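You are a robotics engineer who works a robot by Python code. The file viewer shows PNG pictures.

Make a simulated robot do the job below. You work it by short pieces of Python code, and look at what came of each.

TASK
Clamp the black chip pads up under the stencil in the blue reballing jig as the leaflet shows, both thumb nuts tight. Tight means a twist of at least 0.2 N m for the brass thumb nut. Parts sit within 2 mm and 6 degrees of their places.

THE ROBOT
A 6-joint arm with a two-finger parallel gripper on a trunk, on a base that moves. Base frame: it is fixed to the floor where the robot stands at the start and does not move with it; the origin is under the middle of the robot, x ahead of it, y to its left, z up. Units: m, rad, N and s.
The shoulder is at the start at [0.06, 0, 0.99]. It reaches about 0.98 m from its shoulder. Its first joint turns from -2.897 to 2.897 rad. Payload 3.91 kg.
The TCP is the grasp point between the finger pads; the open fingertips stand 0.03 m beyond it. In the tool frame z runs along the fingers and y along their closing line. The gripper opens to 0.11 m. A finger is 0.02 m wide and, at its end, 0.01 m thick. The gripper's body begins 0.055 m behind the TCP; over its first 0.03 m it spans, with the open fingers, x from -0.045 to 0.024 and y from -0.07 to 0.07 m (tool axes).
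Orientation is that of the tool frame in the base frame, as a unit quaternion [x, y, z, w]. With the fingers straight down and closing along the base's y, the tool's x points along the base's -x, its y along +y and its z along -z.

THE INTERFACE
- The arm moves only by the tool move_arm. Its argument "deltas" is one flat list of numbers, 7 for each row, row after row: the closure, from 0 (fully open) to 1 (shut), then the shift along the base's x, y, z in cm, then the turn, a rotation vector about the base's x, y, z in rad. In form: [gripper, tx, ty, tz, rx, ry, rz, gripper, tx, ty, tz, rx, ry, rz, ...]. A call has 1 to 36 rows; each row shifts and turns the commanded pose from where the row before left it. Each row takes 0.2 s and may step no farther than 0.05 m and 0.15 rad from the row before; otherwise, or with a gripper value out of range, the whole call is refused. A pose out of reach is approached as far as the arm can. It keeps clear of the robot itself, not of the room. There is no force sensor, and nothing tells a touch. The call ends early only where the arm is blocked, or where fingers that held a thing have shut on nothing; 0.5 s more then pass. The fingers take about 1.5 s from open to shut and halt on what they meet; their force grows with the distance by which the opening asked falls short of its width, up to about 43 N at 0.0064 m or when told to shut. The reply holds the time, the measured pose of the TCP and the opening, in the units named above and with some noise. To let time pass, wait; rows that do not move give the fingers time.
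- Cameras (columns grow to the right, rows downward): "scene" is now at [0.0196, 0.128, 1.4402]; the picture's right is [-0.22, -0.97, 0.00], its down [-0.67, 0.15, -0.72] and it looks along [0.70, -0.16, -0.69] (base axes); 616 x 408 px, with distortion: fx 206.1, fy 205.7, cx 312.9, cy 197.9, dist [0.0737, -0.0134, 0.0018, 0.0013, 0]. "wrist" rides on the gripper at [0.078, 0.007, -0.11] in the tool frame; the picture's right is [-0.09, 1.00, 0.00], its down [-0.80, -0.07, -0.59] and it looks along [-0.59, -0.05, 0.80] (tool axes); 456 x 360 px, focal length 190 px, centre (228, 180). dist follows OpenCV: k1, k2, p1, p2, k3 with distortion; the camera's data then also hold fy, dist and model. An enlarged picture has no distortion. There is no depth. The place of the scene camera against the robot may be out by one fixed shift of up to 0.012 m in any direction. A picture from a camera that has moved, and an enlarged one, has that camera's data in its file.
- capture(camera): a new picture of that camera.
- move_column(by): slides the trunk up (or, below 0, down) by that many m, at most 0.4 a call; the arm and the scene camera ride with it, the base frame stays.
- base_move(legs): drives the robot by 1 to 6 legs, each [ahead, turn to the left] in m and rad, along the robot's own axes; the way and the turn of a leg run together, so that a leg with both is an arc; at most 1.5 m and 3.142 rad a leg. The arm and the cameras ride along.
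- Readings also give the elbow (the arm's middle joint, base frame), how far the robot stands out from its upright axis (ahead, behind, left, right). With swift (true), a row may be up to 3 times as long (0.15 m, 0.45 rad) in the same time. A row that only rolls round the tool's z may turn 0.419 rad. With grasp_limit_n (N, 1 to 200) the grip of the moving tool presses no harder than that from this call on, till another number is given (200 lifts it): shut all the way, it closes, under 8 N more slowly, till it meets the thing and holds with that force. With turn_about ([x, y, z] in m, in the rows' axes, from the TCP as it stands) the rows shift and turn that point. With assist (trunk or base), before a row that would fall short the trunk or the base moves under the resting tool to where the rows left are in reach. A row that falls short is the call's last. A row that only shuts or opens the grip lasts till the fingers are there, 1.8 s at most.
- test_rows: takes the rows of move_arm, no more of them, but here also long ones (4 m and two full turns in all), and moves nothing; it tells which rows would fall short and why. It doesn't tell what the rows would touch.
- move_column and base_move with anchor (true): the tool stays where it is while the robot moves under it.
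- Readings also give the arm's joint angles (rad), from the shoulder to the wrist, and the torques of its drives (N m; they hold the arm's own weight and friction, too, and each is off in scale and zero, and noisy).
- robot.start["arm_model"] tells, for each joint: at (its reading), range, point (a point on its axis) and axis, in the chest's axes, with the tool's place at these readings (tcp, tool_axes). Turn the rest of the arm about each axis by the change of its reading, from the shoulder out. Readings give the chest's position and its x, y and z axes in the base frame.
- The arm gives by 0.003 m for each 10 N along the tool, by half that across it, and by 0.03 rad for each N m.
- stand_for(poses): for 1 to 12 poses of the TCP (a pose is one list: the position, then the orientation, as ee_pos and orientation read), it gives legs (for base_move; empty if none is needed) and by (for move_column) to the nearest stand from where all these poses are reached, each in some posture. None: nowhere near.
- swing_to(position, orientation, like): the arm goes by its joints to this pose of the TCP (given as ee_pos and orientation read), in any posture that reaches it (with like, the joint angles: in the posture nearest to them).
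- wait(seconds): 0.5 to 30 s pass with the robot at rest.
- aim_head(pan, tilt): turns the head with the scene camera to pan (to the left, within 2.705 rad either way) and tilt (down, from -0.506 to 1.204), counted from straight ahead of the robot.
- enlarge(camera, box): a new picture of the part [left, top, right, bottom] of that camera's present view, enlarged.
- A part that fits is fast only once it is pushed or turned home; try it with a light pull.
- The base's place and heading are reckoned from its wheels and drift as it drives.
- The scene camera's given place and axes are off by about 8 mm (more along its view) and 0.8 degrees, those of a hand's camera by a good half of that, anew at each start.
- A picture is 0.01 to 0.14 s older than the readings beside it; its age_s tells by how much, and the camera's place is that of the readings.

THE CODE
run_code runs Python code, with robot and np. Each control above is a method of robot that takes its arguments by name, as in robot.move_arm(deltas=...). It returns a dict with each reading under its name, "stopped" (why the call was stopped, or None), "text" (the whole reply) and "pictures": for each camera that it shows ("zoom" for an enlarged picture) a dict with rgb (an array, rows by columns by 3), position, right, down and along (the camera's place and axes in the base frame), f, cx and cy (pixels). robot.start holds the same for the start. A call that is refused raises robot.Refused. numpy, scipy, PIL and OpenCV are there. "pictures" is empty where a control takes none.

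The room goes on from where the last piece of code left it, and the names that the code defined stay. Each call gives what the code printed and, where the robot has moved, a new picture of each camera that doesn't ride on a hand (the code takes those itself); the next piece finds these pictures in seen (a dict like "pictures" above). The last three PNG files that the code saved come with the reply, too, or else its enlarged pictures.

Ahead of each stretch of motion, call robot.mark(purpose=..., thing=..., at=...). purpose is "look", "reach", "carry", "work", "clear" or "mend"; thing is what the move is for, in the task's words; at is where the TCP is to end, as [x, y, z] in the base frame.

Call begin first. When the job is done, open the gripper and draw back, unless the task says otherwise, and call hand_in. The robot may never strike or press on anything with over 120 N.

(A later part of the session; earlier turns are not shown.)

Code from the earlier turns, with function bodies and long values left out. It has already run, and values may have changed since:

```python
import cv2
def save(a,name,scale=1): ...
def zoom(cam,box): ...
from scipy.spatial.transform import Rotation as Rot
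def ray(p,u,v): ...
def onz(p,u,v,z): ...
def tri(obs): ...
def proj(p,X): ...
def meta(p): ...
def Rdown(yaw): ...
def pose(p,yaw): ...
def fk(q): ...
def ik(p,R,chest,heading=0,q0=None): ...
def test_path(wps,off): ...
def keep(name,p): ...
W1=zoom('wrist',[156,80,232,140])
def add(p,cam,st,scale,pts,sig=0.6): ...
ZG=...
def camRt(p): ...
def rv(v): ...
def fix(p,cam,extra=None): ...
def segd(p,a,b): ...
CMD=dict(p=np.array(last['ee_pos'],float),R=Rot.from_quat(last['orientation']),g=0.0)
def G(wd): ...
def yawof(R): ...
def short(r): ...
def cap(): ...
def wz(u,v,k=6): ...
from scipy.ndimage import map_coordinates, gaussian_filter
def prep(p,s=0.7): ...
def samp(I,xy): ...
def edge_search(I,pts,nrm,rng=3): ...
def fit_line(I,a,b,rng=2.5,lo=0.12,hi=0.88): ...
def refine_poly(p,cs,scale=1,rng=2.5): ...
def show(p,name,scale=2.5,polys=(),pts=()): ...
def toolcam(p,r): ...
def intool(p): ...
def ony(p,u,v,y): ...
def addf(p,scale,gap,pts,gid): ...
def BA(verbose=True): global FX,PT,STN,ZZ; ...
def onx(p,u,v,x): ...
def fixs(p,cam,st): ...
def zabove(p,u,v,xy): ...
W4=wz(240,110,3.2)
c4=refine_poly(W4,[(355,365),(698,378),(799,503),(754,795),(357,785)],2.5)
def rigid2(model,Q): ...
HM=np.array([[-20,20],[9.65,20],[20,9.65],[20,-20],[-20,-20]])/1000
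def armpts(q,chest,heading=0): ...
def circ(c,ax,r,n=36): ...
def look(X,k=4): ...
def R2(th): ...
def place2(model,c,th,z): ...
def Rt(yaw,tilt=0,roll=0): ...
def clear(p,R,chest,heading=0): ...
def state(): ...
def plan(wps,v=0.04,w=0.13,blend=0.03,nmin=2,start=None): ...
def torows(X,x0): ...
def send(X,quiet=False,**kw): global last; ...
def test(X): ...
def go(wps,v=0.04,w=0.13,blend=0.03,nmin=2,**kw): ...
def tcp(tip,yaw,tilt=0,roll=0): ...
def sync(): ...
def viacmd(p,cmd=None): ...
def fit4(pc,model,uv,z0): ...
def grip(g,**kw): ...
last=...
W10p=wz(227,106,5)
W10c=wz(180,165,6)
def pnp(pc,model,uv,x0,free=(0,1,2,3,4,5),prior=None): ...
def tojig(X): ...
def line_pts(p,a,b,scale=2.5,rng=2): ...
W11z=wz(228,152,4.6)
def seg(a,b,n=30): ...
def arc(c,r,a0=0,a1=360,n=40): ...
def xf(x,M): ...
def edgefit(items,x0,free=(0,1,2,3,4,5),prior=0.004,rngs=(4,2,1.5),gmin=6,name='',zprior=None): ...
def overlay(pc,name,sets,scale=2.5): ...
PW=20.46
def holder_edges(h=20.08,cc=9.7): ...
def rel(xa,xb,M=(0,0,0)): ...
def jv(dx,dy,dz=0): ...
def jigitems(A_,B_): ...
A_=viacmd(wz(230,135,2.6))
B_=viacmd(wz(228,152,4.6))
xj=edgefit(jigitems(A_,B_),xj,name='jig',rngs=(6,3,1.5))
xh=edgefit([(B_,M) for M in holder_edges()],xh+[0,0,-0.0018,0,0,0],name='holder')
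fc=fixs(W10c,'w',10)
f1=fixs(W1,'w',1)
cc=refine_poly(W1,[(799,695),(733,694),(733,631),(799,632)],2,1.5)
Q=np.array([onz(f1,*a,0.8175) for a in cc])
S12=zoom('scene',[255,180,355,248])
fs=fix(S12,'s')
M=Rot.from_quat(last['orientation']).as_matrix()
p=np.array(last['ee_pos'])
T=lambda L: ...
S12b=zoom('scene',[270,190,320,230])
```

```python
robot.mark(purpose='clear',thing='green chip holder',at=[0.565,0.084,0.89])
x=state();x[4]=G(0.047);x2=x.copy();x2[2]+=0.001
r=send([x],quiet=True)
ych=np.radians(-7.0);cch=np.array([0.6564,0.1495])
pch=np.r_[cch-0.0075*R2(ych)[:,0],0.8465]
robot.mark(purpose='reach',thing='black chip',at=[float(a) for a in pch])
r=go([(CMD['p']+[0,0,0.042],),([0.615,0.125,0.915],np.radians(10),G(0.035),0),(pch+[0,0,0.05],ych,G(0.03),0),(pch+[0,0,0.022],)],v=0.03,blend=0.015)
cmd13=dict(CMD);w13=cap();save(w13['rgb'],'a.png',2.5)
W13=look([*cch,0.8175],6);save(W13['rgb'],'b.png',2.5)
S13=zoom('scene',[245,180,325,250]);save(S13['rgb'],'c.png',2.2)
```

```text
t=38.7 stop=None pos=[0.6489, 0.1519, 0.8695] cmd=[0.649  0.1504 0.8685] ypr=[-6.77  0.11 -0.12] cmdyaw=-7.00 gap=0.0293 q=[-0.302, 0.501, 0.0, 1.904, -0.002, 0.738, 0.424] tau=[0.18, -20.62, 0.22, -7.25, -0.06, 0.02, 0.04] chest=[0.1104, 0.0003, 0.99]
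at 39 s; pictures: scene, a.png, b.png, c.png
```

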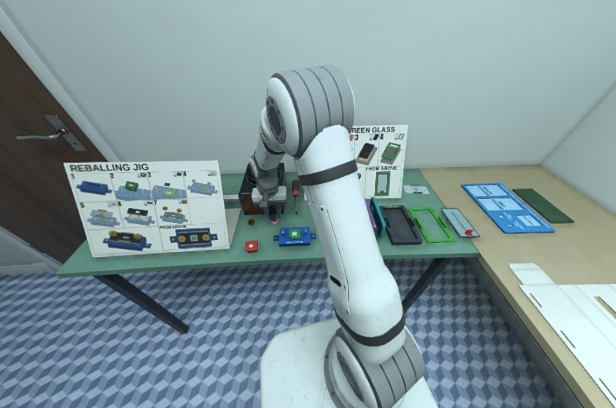

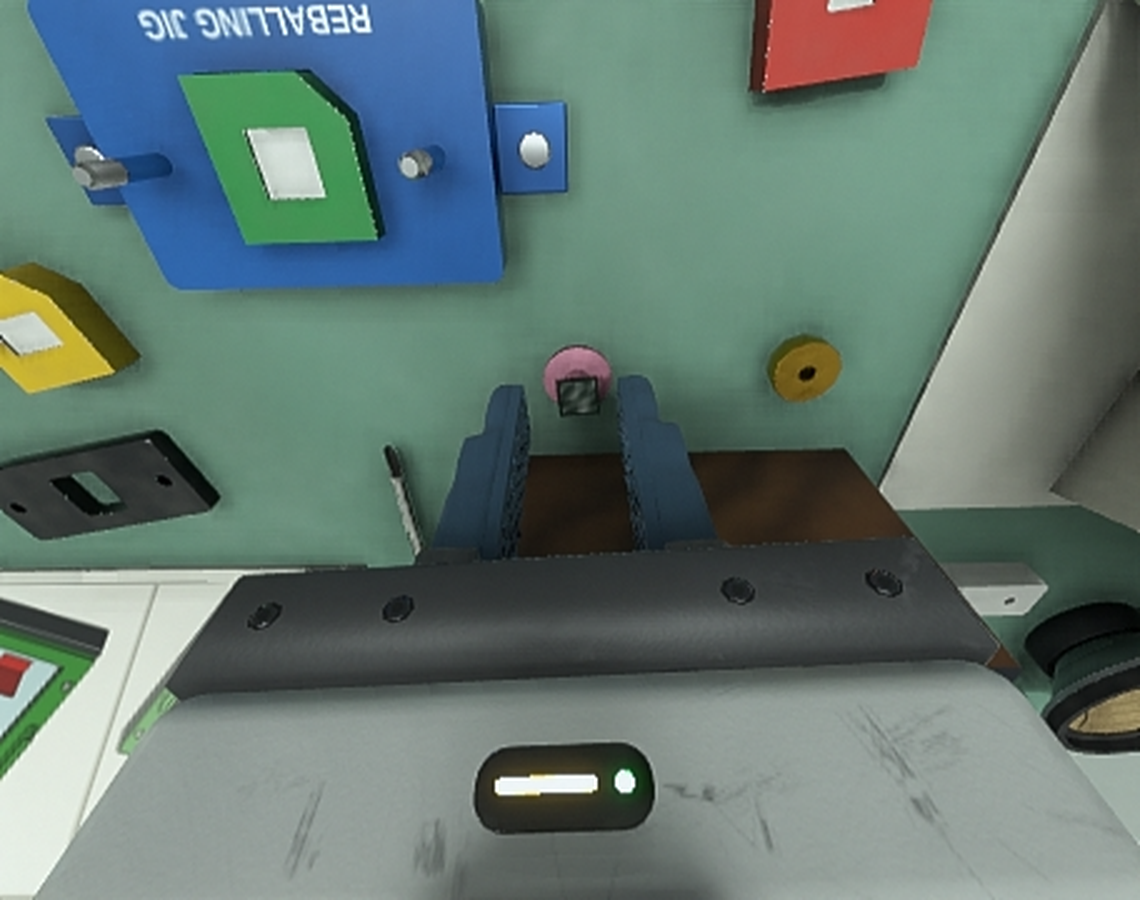

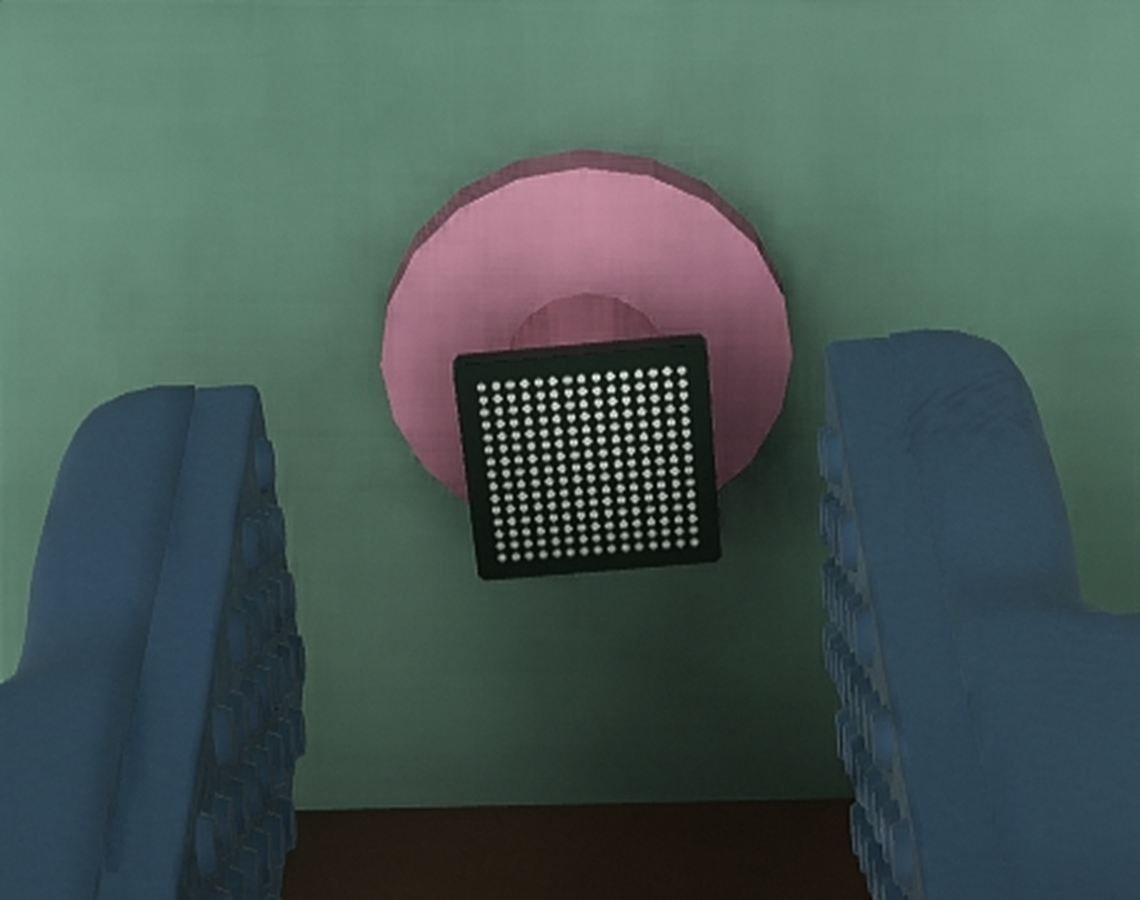

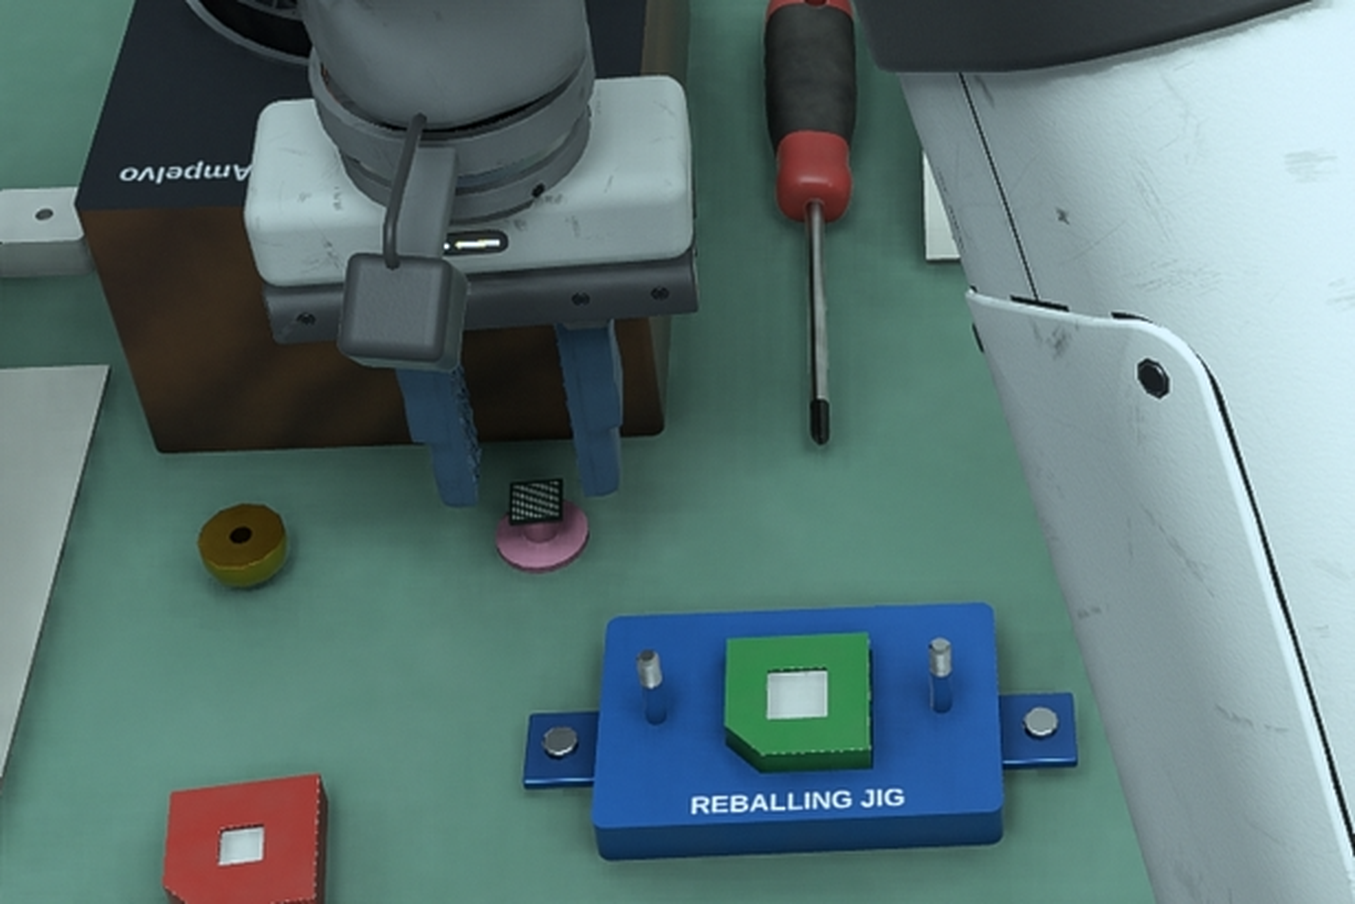

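```python
st13=dict(last)
W13a=wz(185,62,5);W13b=wz(88,62,3.4);W13n=wz(322,148,6)
save(W13a['rgb'],'a.png',2.5);save(W13b['rgb'],'b.png',2.5);save(W13n['rgb'],'c.png',2.5)
def padgrid(p,corners,scale=2.5):
    g=gaussian_filter(p['rgb'].astype(float).mean(2),0.8)
    ij=np.array([(i,j) for i in range(15) for j in range(15)],float)
    H=cv2.getPerspectiveTransform(np.float32([[0,0],[0,14],[14,14],[14,0]]),np.float32(corners)/scale)
    for it in range(4):
        uv=cv2.perspectiveTransform(ij[None],H)[0];o=np.stack(np.meshgrid(np.arange(-2,2.1,0.5),np.arange(-2,2.1,0.5)),-1).reshape(-1,2);o=o[np.linalg.norm(o,axis=1)<=2.05]
        q=uv.copy()
        for k in range(4):
            xy=q[:,None]+o[None];V=map_coordinates(g,[xy[...,1]-0.5,xy[...,0]-0.5],order=1);V=(V-V.min(1,keepdims=True))**2+1e-9;q=(V[...,None]*xy).sum(1)/V.sum(1)[:,None]
        H,m=cv2.findHomography(ij,q,cv2.RANSAC,0.8)
    print('grid inliers',int(m.sum()))
    return cv2.perspectiveTransform(np.array([[[0,0],[0,14],[14,14],[14,0]]],float),H)[0]
g13=padgrid(W13,[(481,387),(682,371),(694,542),(502,558)]);print(g13*2.5)
```

```text
grid inliers 225
[[481.7976 387.5003]
 [681.7783 370.4825]
 [694.1852 541.9729]
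 [502.2064 557.6709]]
at 39 s; pictures: a.png, b.png, c.png
```

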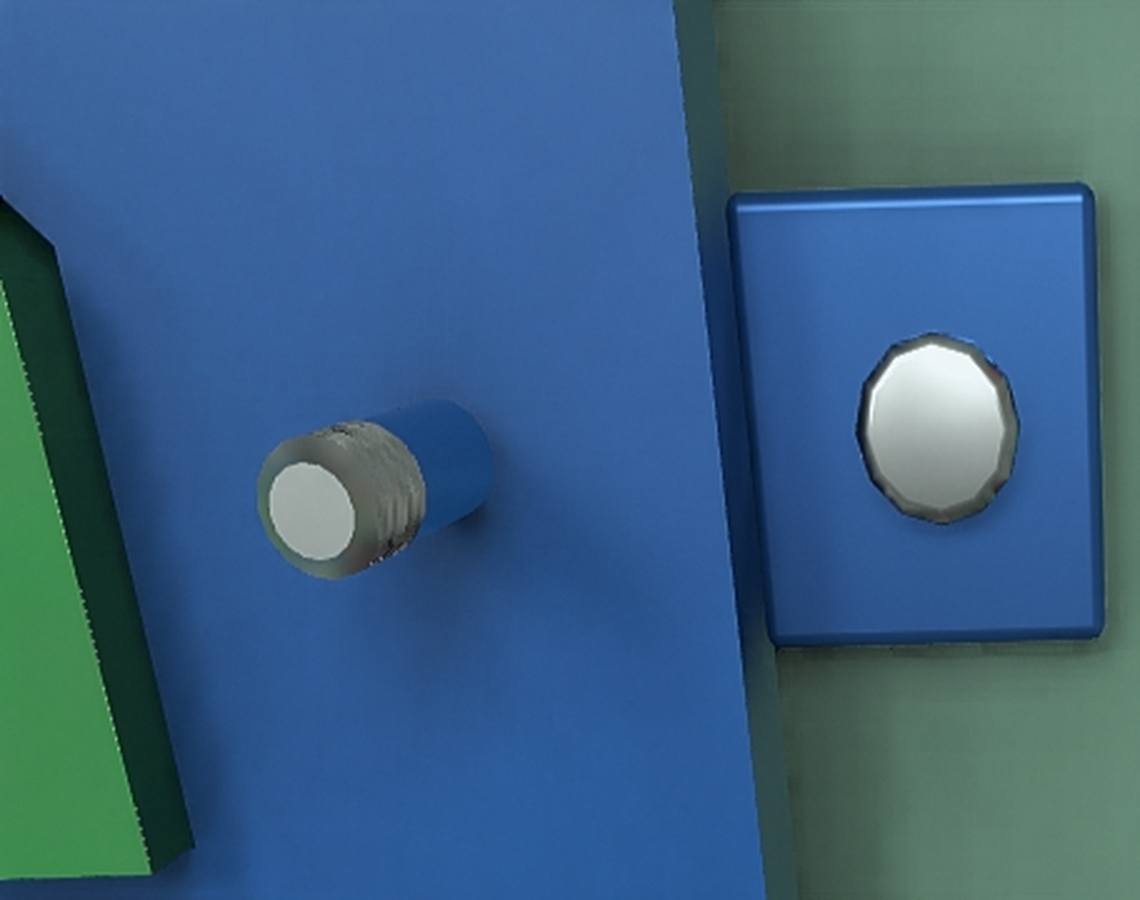

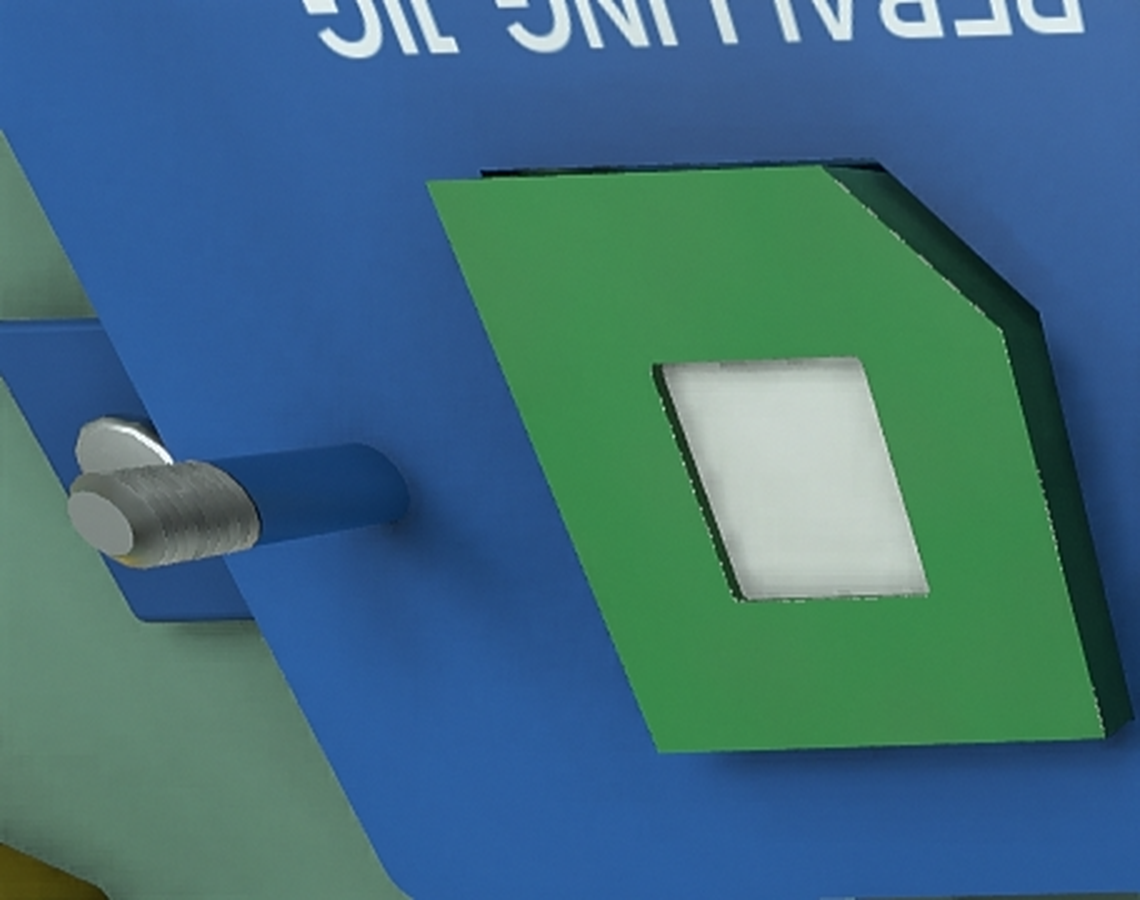

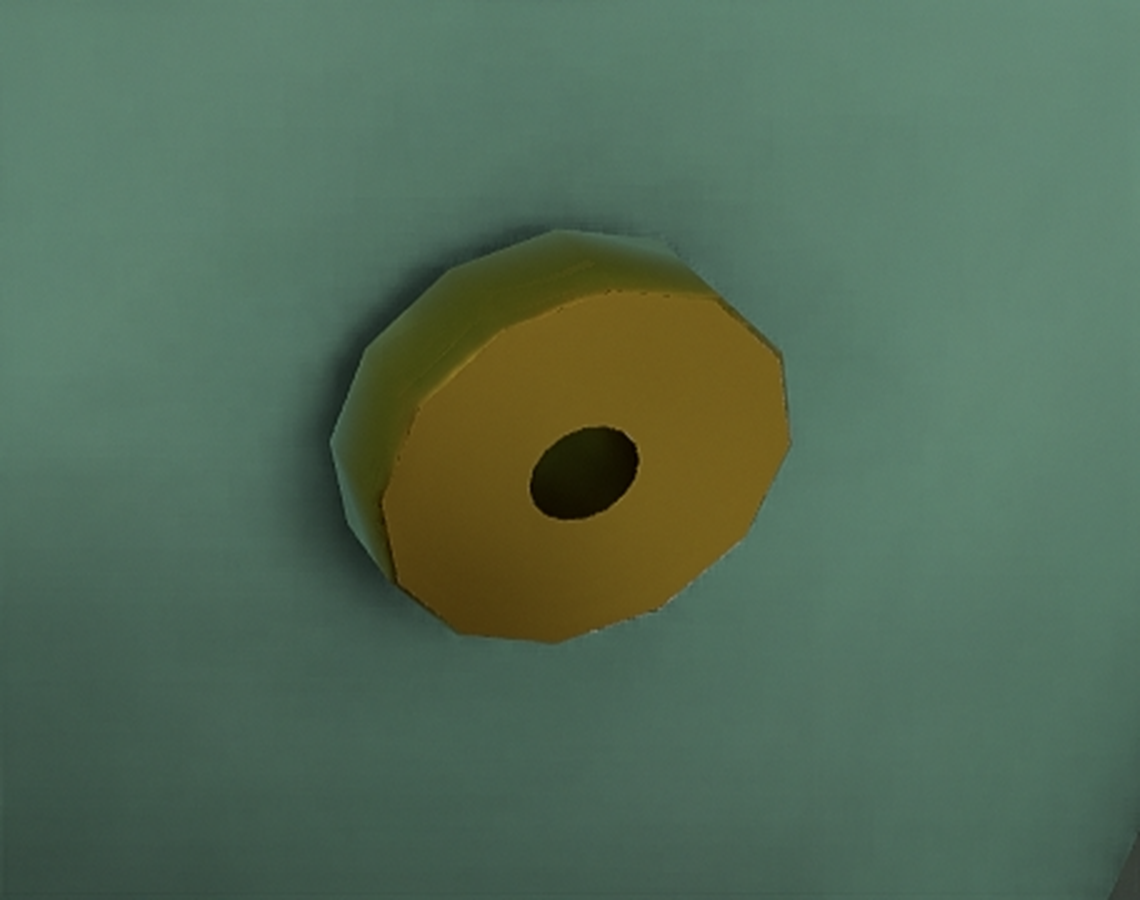

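```python
cn=['cp_nr','cp_nl','cp_fl','cp_fr']
for n in cn: ZG[n]='pads'
add(W13,'w',13,1,dict(zip(cn,g13)),0.3)
add(W10c,'w',10,2.5,dict(cp_fr=(481,516),cp_nr=(601.5,500),cp_fl=(522,609)),0.5)
add(W13a,'w',13,2.5,dict(studL_top=(311.5,511.5),screwL=(935.5,427),pk_farL=(195,846),pk_ch2=(55,245)),0.7)
add(W13b,'w',13,2.5,dict(studR_top=(101,523),pk_nearR=(480,170.5),pk_ch1=(880,158)),0.6)
add(W11z,'w',11,2.5,dict(studR_top=(534,133.5),pk_farR=(274.5,227),pk_nearR=(850,180)),0.5)
addf(W13,2.5,0.0293,{(1,-1):(258,385),(1,1):(826,342)},2)
BA(('pk','stud','c','screw','box_n'))
Q=np.array([PT[n] for n in cn]);print(np.linalg.norm(Q-np.roll(Q,1,0),axis=1),np.linalg.norm(PT['studL_top']-PT['studR_top']))
f13=fixs(W13,'w',13);zc_=ZZ['pads'][0]
c_=Q.mean(0);th_=rigid2(np.array([[-1,-1],[-1,1],[1,1],[1,-1.]]),Q)[1];print(c_,np.degrees(th_))
for a,b in [((456,372),(478,570)),((708,355),(721,550)),((490,580),(712,562)),((462,354),(698,335))]:
    print(((np.array([onz(f13,*x,zc_) for x in line_pts(W13,a,b)])-c_)[:,:2]@R2(th_)).ravel()*1000)
print('box foot',((np.array([onz(f13,*x,ZZ['T'][0]) for x in line_pts(W13,(310,811),(840,799))])-c_)[:,:2]@R2(th_)).ravel()*1000)
fb=fixs(W13b,'w',13)
hq=refine_poly(W13b,[(822,166),(1003,330),(1105,738),(658,752),(427,183)],2.5);hp=refine_poly(W13b,[(652,364),(860,357),(930,597),(735,603)],2.5,1.2)
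for z in (0.8235,):
    Q=np.array([onz(fb,*a,z) for a in hq]);print(np.linalg.norm(Q-np.roll(Q,1,0),axis=1))
    Q=np.array([onz(fb,*a,z) for a in hp]);print(np.linalg.norm(Q-np.roll(Q,1,0),axis=1),Q.mean(0));print('depth',zabove(fb,662/2.5,364/2.5,Q[0])-Q[0])
```

```text
rms 0.47391283854064215 cal {'s': array([-0.0012,  0.008 , -0.0005,  0.0053,  0.0159, -0.0031]), 'w': array([ 0.003 ,  0.005 , -0.0028, -0.0011, -0.0052, -0.0004])} sd w [0.0016 0.0016 0.0015 0.0003 0.0006 0.0008] base [ 0.     -0.0015  0.0003 -0.0004 -0.0004 -0.0006  0.0001  0.0006 -0.0011  0.      0.      0.    ] fing [-0.0004  0.0007  0.0002 -0.     -0.0001  0.0001  0.    ]
bad [('pk_ch1', 'w', 13, array([-3.2,  0.5]))]
z {'T': (0.7992, 0.0012), 'bar': (0.8152, 0.0011), 'box': (0.9044, 0.0011), 'chip': (0.8175, 0.001), 'foot': (0.802, 0.0011), 'g': (0.8126, 0.0012), 'jig': (0.8159, 0.001), 'leaf_tr': (1.0622, 0.005), 'pads': (0.8176, 0.001), 'screw': (0.8069, 0.001), 'stud': (0.8439, 0.0009), 'tweet': (0.9047, 0.0019)}
box_nl [0.7193 0.2644 0.9044]
box_nlb [0.7191 0.2641 0.7992]
box_nr [0.6908 0.1079 0.9044]
box_nrb [0.6911 0.1083 0.7992]
chip_farL [0.6656 0.1566 0.8175]
chip_farR [0.6638 0.1408 0.8175]
cp_fl [0.6637 0.155  0.8176]
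cp_fr [0.6623 0.1426 0.8176]
cp_nl [0.6512 0.1564 0.8176]
cp_nr [0.6499 0.1439 0.8176]
pk_ch1 [0.5462 0.0991 0.8159]
pk_ch2 [0.5577 0.1072 0.8159]
pk_farL [0.5879 0.1016 0.8159]
pk_farR [0.5807 0.0615 0.8159]
pk_nearR [0.5406 0.0687 0.8159]
screwL [0.5761 0.1519 0.8069]
screwR [0.5522 0.0184 0.8069]
studL_top [0.5714 0.1245 0.8439]
studR_top [0.5571 0.046  0.8439]
('w', 1) [0.0001 0.0002 0.0004 0.0001 0.     0.0002]
('w', 2) [-0.0008  0.0011  0.     -0.0005 -0.0003 -0.0003]
('w', 3) [0.0002 0.0005 0.0005 0.0005 0.0002 0.0003]
('w', 10) [ 0.0001  0.0001 -0.0008  0.0005  0.0001  0.0004]
('w', 11) [-0.0001 -0.0002 -0.0001  0.0003  0.0005 -0.0008]
('w', 13) [ 0.0001  0.0002  0.0003 -0.0011 -0.0007  0.0002]
[0.0125 0.0125 0.0125 0.0125] 0.07980177931834374
[0.6568 0.1495 0.8176] -6.213157494699399
[-7.5114 -7.9342  7.0476 -7.9731]
[-7.2204  7.9464  7.0152  7.9545]
[ 7.9258 -7.242   7.9141  7.321 ]
[-8.7144 -7.2347 -8.7394  7.4319]
box foot [ 38.9684 -24.8228  41.7178  16.1018]
[0.0297 0.0146 0.0298 0.0401 0.04  ]
[0.0166 0.0167 0.0167 0.0167] [0.5647 0.0851 0.8235]
depth [ 0.     -0.     -0.0018]
at 39 s; pictures: none, as the robot has not moved
```

```python
x=pnp(intool(W4),np.c_[HM,np.zeros(5)],c4,[0.028,0.01,0.03,np.radians(97),0,np.pi],prior=0.003);print('contact corner z',xf(x,np.array([0.02,-0.02,0])))
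PG=np.array([[-1,-1,0],[-1,1,0],[1,1,0],[1,-1,0.]])*np.mean([np.linalg.norm(PT[cn[i]]-PT[cn[i-1]]) for i in range(4)])/2;print(PG[2]*2000)
xc=pnp(viacmd(W13),PG,g13,[0.656,0.149,0.817,-0.11,0,0],free=(0,1,2,3))
pch=np.r_[xc[:2]-0.0077*R2(xc[3])[:,0],xc[2]+0.0303-0.0015];print(pch)
r=go([(pch+[0,0,0.008],xc[3],G(0.024)),(pch,)],v=0.008,blend=0.004)
def chippose(guess,free=(0,1,2,3),name='a.png'):
    z=viacmd(wz(230,165,6));g=gaussian_filter(z['rgb'].astype(float).mean(2),0.6)
    uv=proj(z,xf(guess,PG))
    # coarse shift from the texture of the pad grid
    tex=np.abs(g-gaussian_filter(g,2));m=np.zeros(g.shape,np.float32);cv2.fillConvexPoly(m,np.int32(np.round(uv.mean(0)+(uv-uv.mean(0))*15/14-0.5)),1)
    from scipy.signal import fftconvolve
    cc=fftconvolve(tex,m[::-1,::-1],mode='full');h,w_=g.shape;sub=cc[h-1-40:h+40,w_-1-40:w_+40];k=np.unravel_index(sub.argmax(),sub.shape)
    uv=padgrid(z,uv+[k[1]-40,k[0]-40],1)
    x=pnp(z,PG,uv,guess,free=free);show(z,name,2.5,[proj(z,xf(x,PG/PG[2,0]*0.00795))],uv);return x,z,uv
def intoolpos(x):
    R=Rt(CMD['yaw'],CMD['tilt'],CMD['roll']);return (R.inv().apply(x[:3]-CMD['p'])*1000).round(2),round(float(np.degrees(x[3]-CMD['yaw'])),2)
xc,z14,g14=chippose(xc);print(intoolpos(xc))
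```

```text
pnp [0.0284 0.0105 0.0306] [ 96.75  -0.1  179.86] rms px 0.61
contact corner z [0.0062 0.0281 0.0306]
[12.5355 12.5355  0.    ]
pnp [0.6582 0.151  0.8174] [-6.38  0.    0.  ] rms px 0.04
[0.6506 0.1518 0.8462]
t=40.2 stop=None pos=[0.6501, 0.1514, 0.8465] cmd=[0.6506 0.1518 0.8462] ypr=[-6.42  0.34 -0.02] cmdyaw=-6.38 gap=0.0232 q=[-0.304, 0.545, 0.0, 1.906, -0.002, 0.695, 0.415] tau=[0.25, -20.35, 0.21, -7.17, -0.07, 0.08, 0.08] chest=[0.1104, 0.0003, 0.99]
grid inliers 225
pnp [0.6574 0.1513 0.8176] [-6.29  0.    0.  ] rms px 0.06
(array([-6.87,  0.27, 28.65]), 0.1)
at 40 s; pictures: scene, a.png
```

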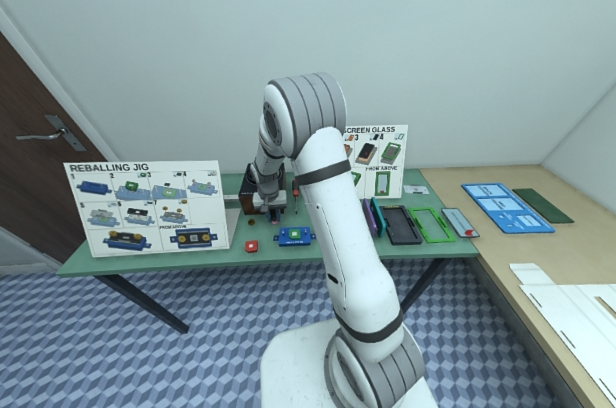

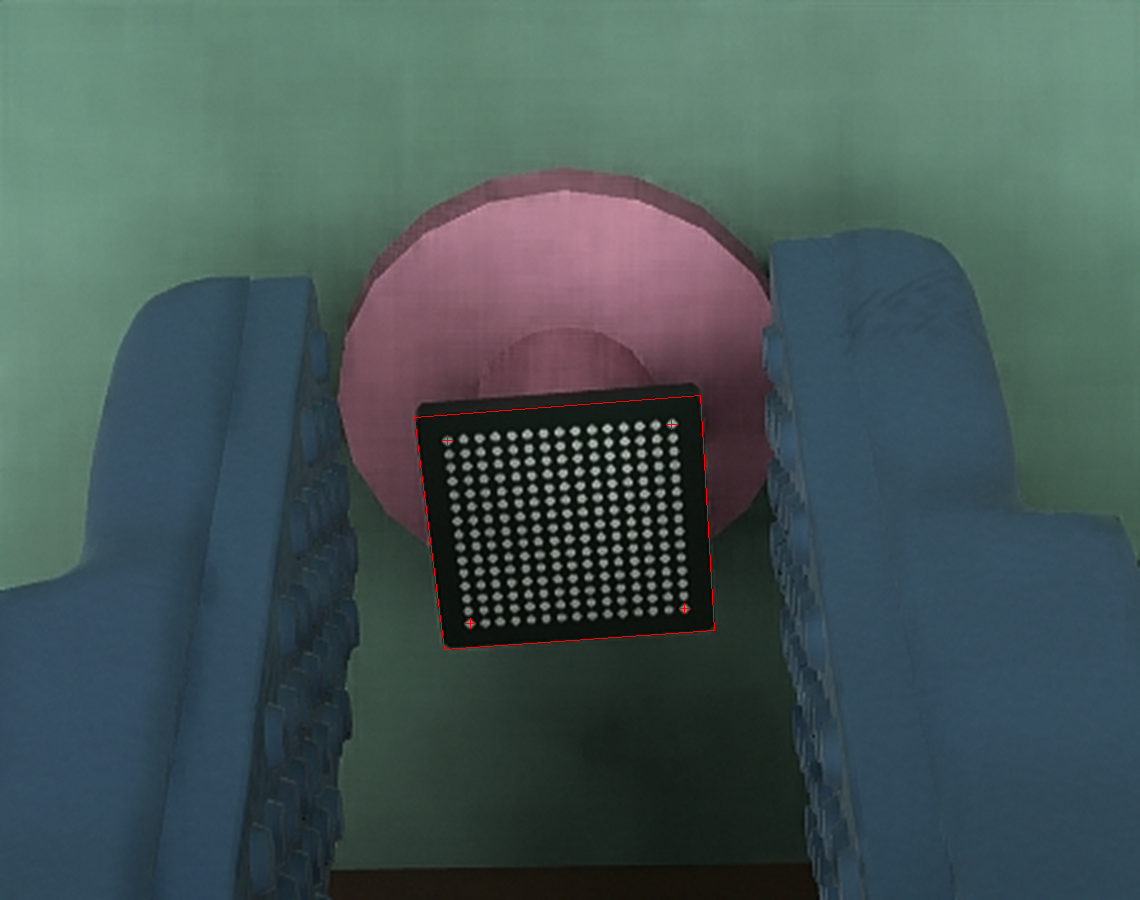

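```python
r=grip(1.0,grasp_limit_n=7.5)
xc,z15,g15=chippose(xc,free=(0,1,2,3,4,5));print(intoolpos(xc))
```

```text
t=41.2 stop=None pos=[0.6517, 0.1516, 0.8457] cmd=[0.6506 0.1518 0.8462] ypr=[-6.42  0.34 -0.02] cmdyaw=-6.38 gap=0.0156 q=[-0.304, 0.546, 0.0, 1.904, -0.002, 0.695, 0.415] tau=[0.23, -20.42, 0.12, -7.15, -0.06, 0.11, 0.06] chest=[0.1103, 0.0003, 0.99]
grid inliers 225
pnp [0.6573 0.1511 0.818 ] [-6.32 -0.38 -0.36] rms px 0.01
(array([-6.8 ,  0.  , 28.29]), 0.06)
at 41 s; pictures: scene, a.png
```

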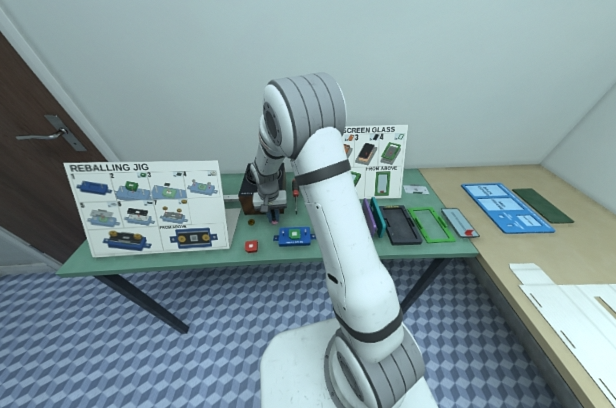

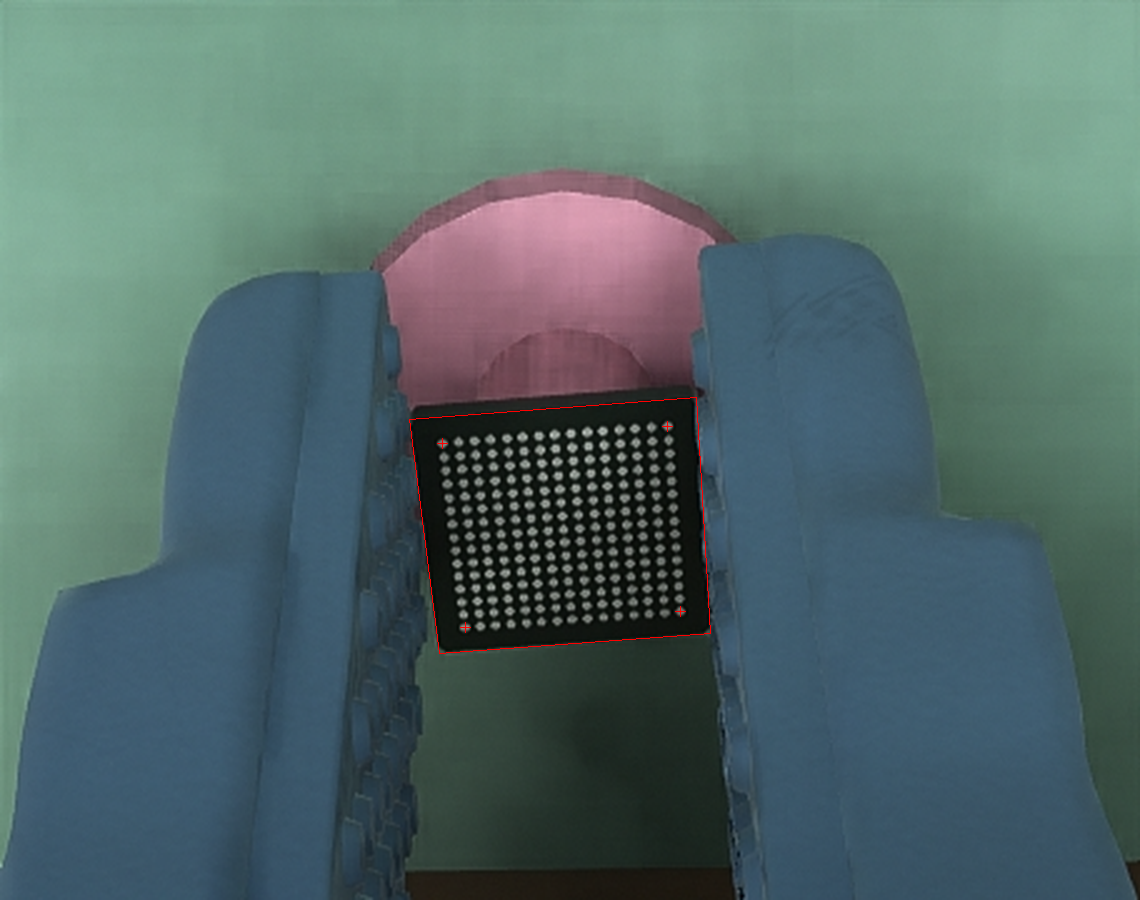

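```python
yh=np.radians(-10.0);chold=np.array([0.565,0.0858])
pp=np.r_[chold-0.0068*R2(yh)[:,0],0.8235+0.0303]
robot.mark(purpose='carry',thing='black chip',at=[float(a) for a in pp])
r=go([(CMD['p']+[-0.001,0,0.02],),([0.635,0.14,0.893],),(pp+[0.012,0.003,0.04],yh),(pp+[0,0,0.018],),(pp+[0,0,0.003],)],v=0.022,blend=0.012)
def fromtool(t,dyaw=0): return np.r_[CMD['p']+Rt(CMD['yaw'],CMD['tilt'],CMD['roll']).apply(np.array(t)/1000),CMD['yaw']+dyaw,0,0]
xc,z16,g16=chippose(fromtool([-6.8,0,28.3]),free=(0,1,2,3,4,5));print(intoolpos(xc))
B_=viacmd(wz(230,160,4.3));A_=viacmd(wz(230,152,1.8))
save(B_['rgb'],'b.png',2.5);save(A_['rgb'],'c.png',2.5)
```

```text
t=43.6 stop=None pos=[0.5581, 0.0882, 0.8549] cmd=[0.5583 0.087  0.8568] ypr=[-9.76  0.25  0.21] cmdyaw=-10.00 gap=0.0156 q=[-0.215, 0.34, 0.0, 2.238, 0.01, 0.564, 0.377] tau=[-0.11, -16.07, 0.03, -6.67, -0.13, 0.17, 0.12] chest=[0.1104, 0.0003, 0.99]
grid inliers 225
pnp [0.565  0.0858 0.8285] [-9.94 -0.38 -0.37] rms px 0.01
(array([-6.8 ,  0.01, 28.29]), 0.06)
at 44 s; pictures: scene, a.png, b.png, c.png
```

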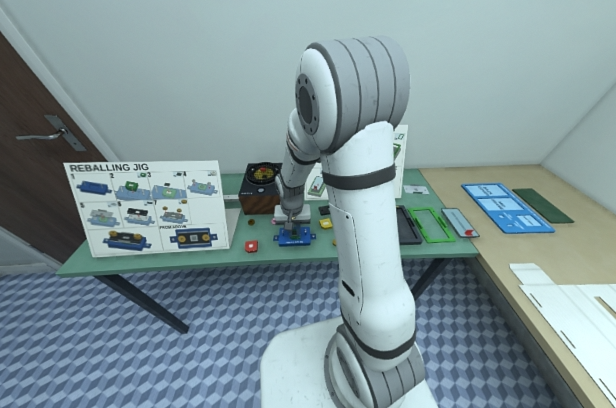

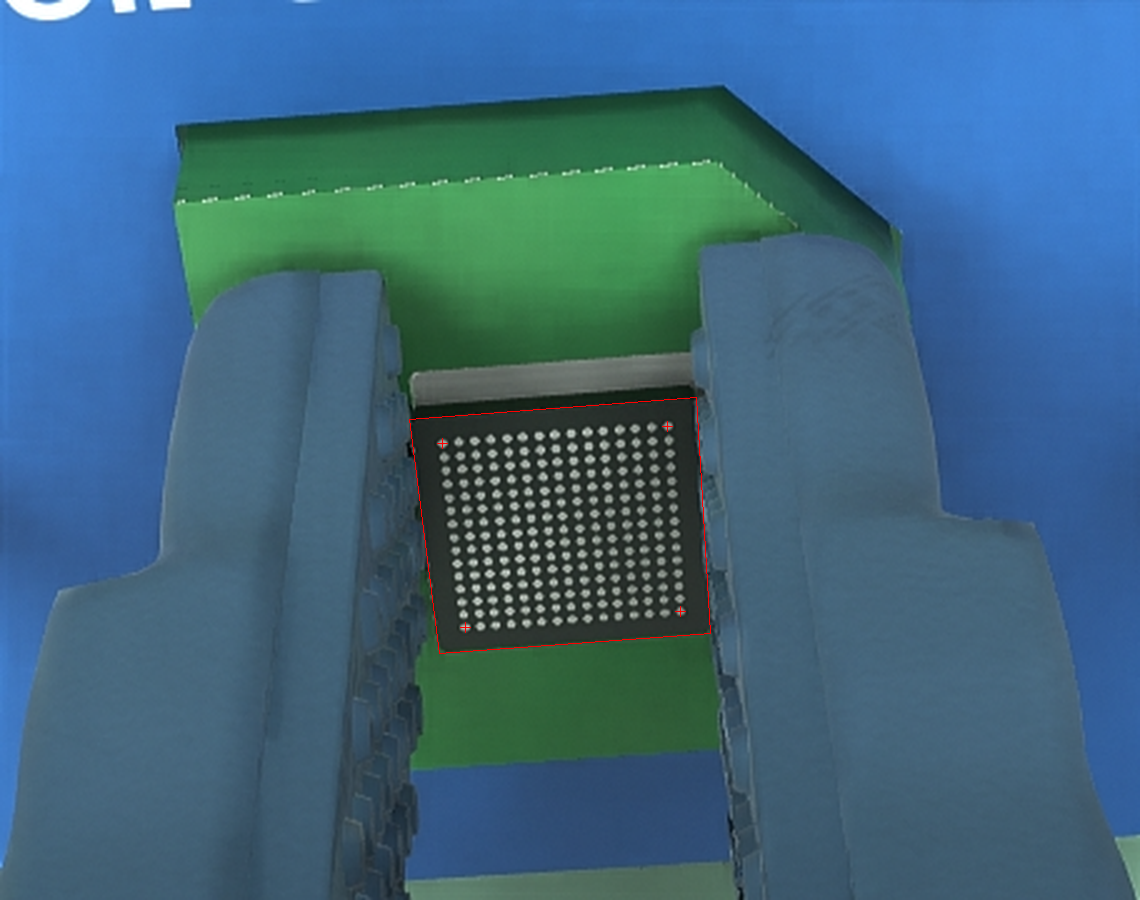

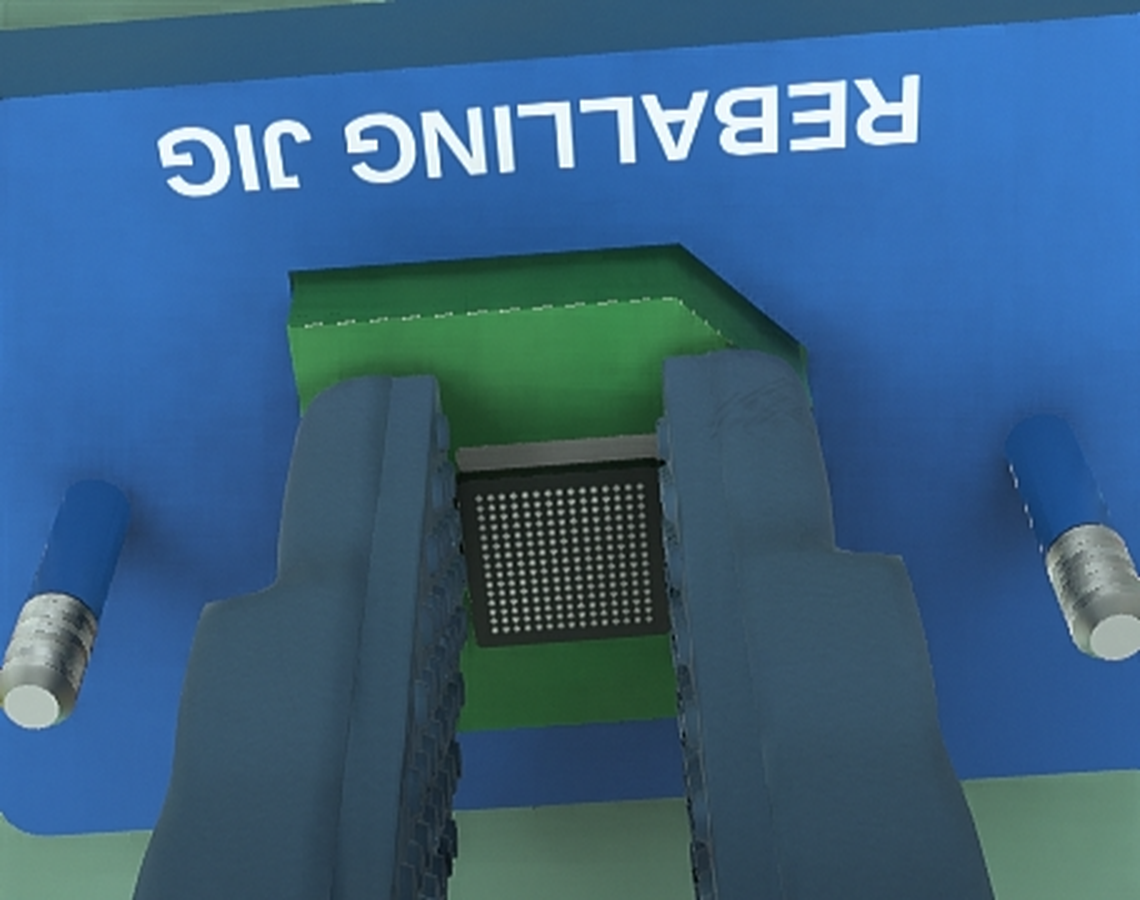

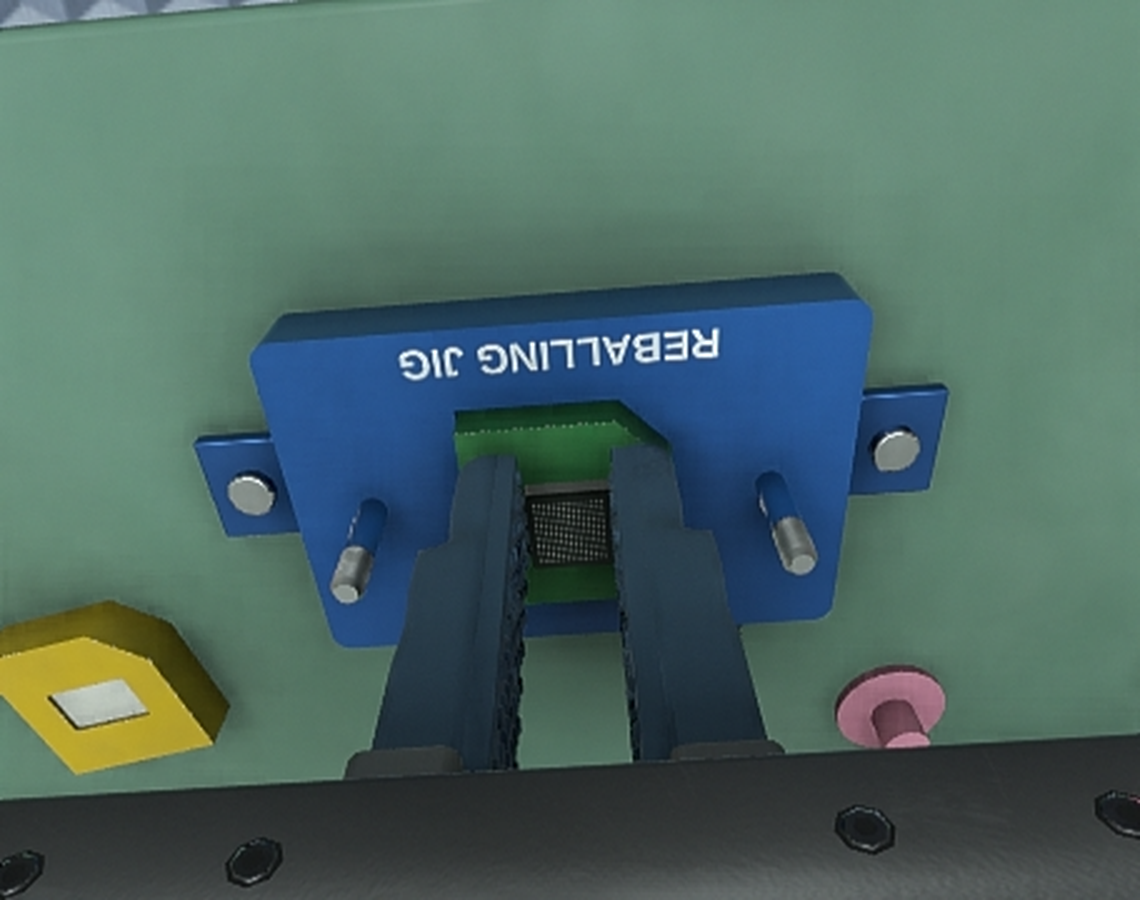

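```python
PG=PG/PG[2,0]*0.0063
def jig_front(A_,B_):
    return [(A_,seg((-36,-50,0),(-36,50,0),50)),(A_,seg((-30,-56,0),(30,-56,0))),(A_,seg((-30,56,0),(30,56,0))),(B_,seg((36,-51,0),(36,-43,0),10)),(B_,seg((36,39,0),(36,50,0),10)),(B_,seg((36,-9,0),(36,5,0),10)),
      (B_,seg((-36,-32,0),(-36,32,0))),(B_,arc((0,40,28),2.0,n=24)),(B_,arc((0,-40,28),2.0,n=24))]
def hold_front(Z,h=20.08,pk=8.38):
    return [(Z,seg((-h,-18,0),(-h,8,0))),(Z,seg((-19.5,-h,0),(-14,-h,0),12)),(Z,seg((h,-8,0),(h,6,0),20)),(Z,seg((-pk,-7,0),(-pk,7,0),30)),(Z,seg((-19.5,10.3,0),(-17,12.8,0),8))]
B_=viacmd(wz(230,160,3.9))
xj=edgefit(jig_front(A_,B_),[0.565,0.085,0.8165,np.radians(-10.3),0,0],rngs=(7,3,1.5),name='jig')
x0=xj.copy();x0[:3]=xf(xj,np.array([0.3,0.4,7.6])/1000)
xh=edgefit(hold_front(z16),x0,free=(0,1,3),rngs=(5,2,1.5),name='holder');print('holder in jig',rel(xh,xj))
xc=pnp(z16,PG,g16,xc);print('chip bottom in holder',rel(xc,xh,(0,0,-0.0016)),intoolpos(xc))
overlay(z16,'a.png',[(xh,[m for _,m in hold_front(z16)]+[seg((-8.38,-8.38,0),(0,-8.38,0))])]);overlay(B_,'b.png',[(xj,[m for _,m in jig_front(A_,B_)])])
fb=viacmd(W13b,cmd13);fa=viacmd(W13a,cmd13)
xj13=edgefit([(fb,seg((0,-56,0),(30,-56,0))),(fb,seg((-20,-56,0),(-12,-56,0),8)),(fa,seg((-20,56,0),(20,56,0))),(fa,arc((0,40,28),2.0)),(fb,arc((0,-40,28),2.0)),(fb,seg((-PW,-19,0),(-PW,8,0)))],[0.5657,0.0867,0.8155,np.radians(-10.3),0,0],rngs=(6,3,1.2),name='jig13')
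HM2=np.array([[-20.08,9.7,0],[-9.7,20.08,0],[20.08,20.08,0],[20.08,-20.08,0],[-20.08,-20.08,0]])/1000
xh13=pnp(fb,HM2,hq,xj13+[0,0,0.0076,0,0,0]);print(rel(xh13,xj13))
```

```text
jig [0.56491, 0.08581, 0.81583] [-10.53  -0.21  -0.32] [] res [(50, 0.05, 0.09), (30, -0.01, 0.15), (30, -0.05, 0.12), (10, -0.08, 0.07), (10, -0.04, 0.09), (10, -0.06, 0.15), (30, -0.05, 0.11), (24, -0.13, 0.19), (24, -0.11, 0.2)]
holder [0.56542, 0.08589, 0.82343] [-10.35  -0.21  -0.32] [] res [(30, 0.23, 0.64), (12, 0.18, 0.06), (20, -0.01, 0.18), (30, 0.05, 0.15), (8, -0.77, 0.35)]
holder in jig (array([0.51, 0.13, 7.6 ]), array([ 0.19, -0.  ,  0.  ]))
pnp [0.5654 0.0857 0.8278] [-9.94 -0.38 -0.37] rms px 0.01
chip bottom in holder (array([ 0.09, -0.2 ,  2.78]), array([ 0.4 , -0.17, -0.04])) (array([-7.26, -0.02, 28.99]), 0.06)
jig13 [0.56606, 0.08658, 0.81499] [-10.35  -0.83  -0.  ] [] res [(26, 0.46, 0.28), (8, -0.72, 0.1), (30, -0.03, 0.12), (40, -0.12, 0.14), (40, -0.03, 0.38), (30, -0.22, 0.28)]
pnp [0.566  0.0865 0.8224] [-9.96 -0.24 -0.07] rms px 0.15
(array([ 0.1 , -0.07,  7.44]), array([ 0.39,  0.59, -0.06]))
at 44 s; pictures: a.png, b.png
```

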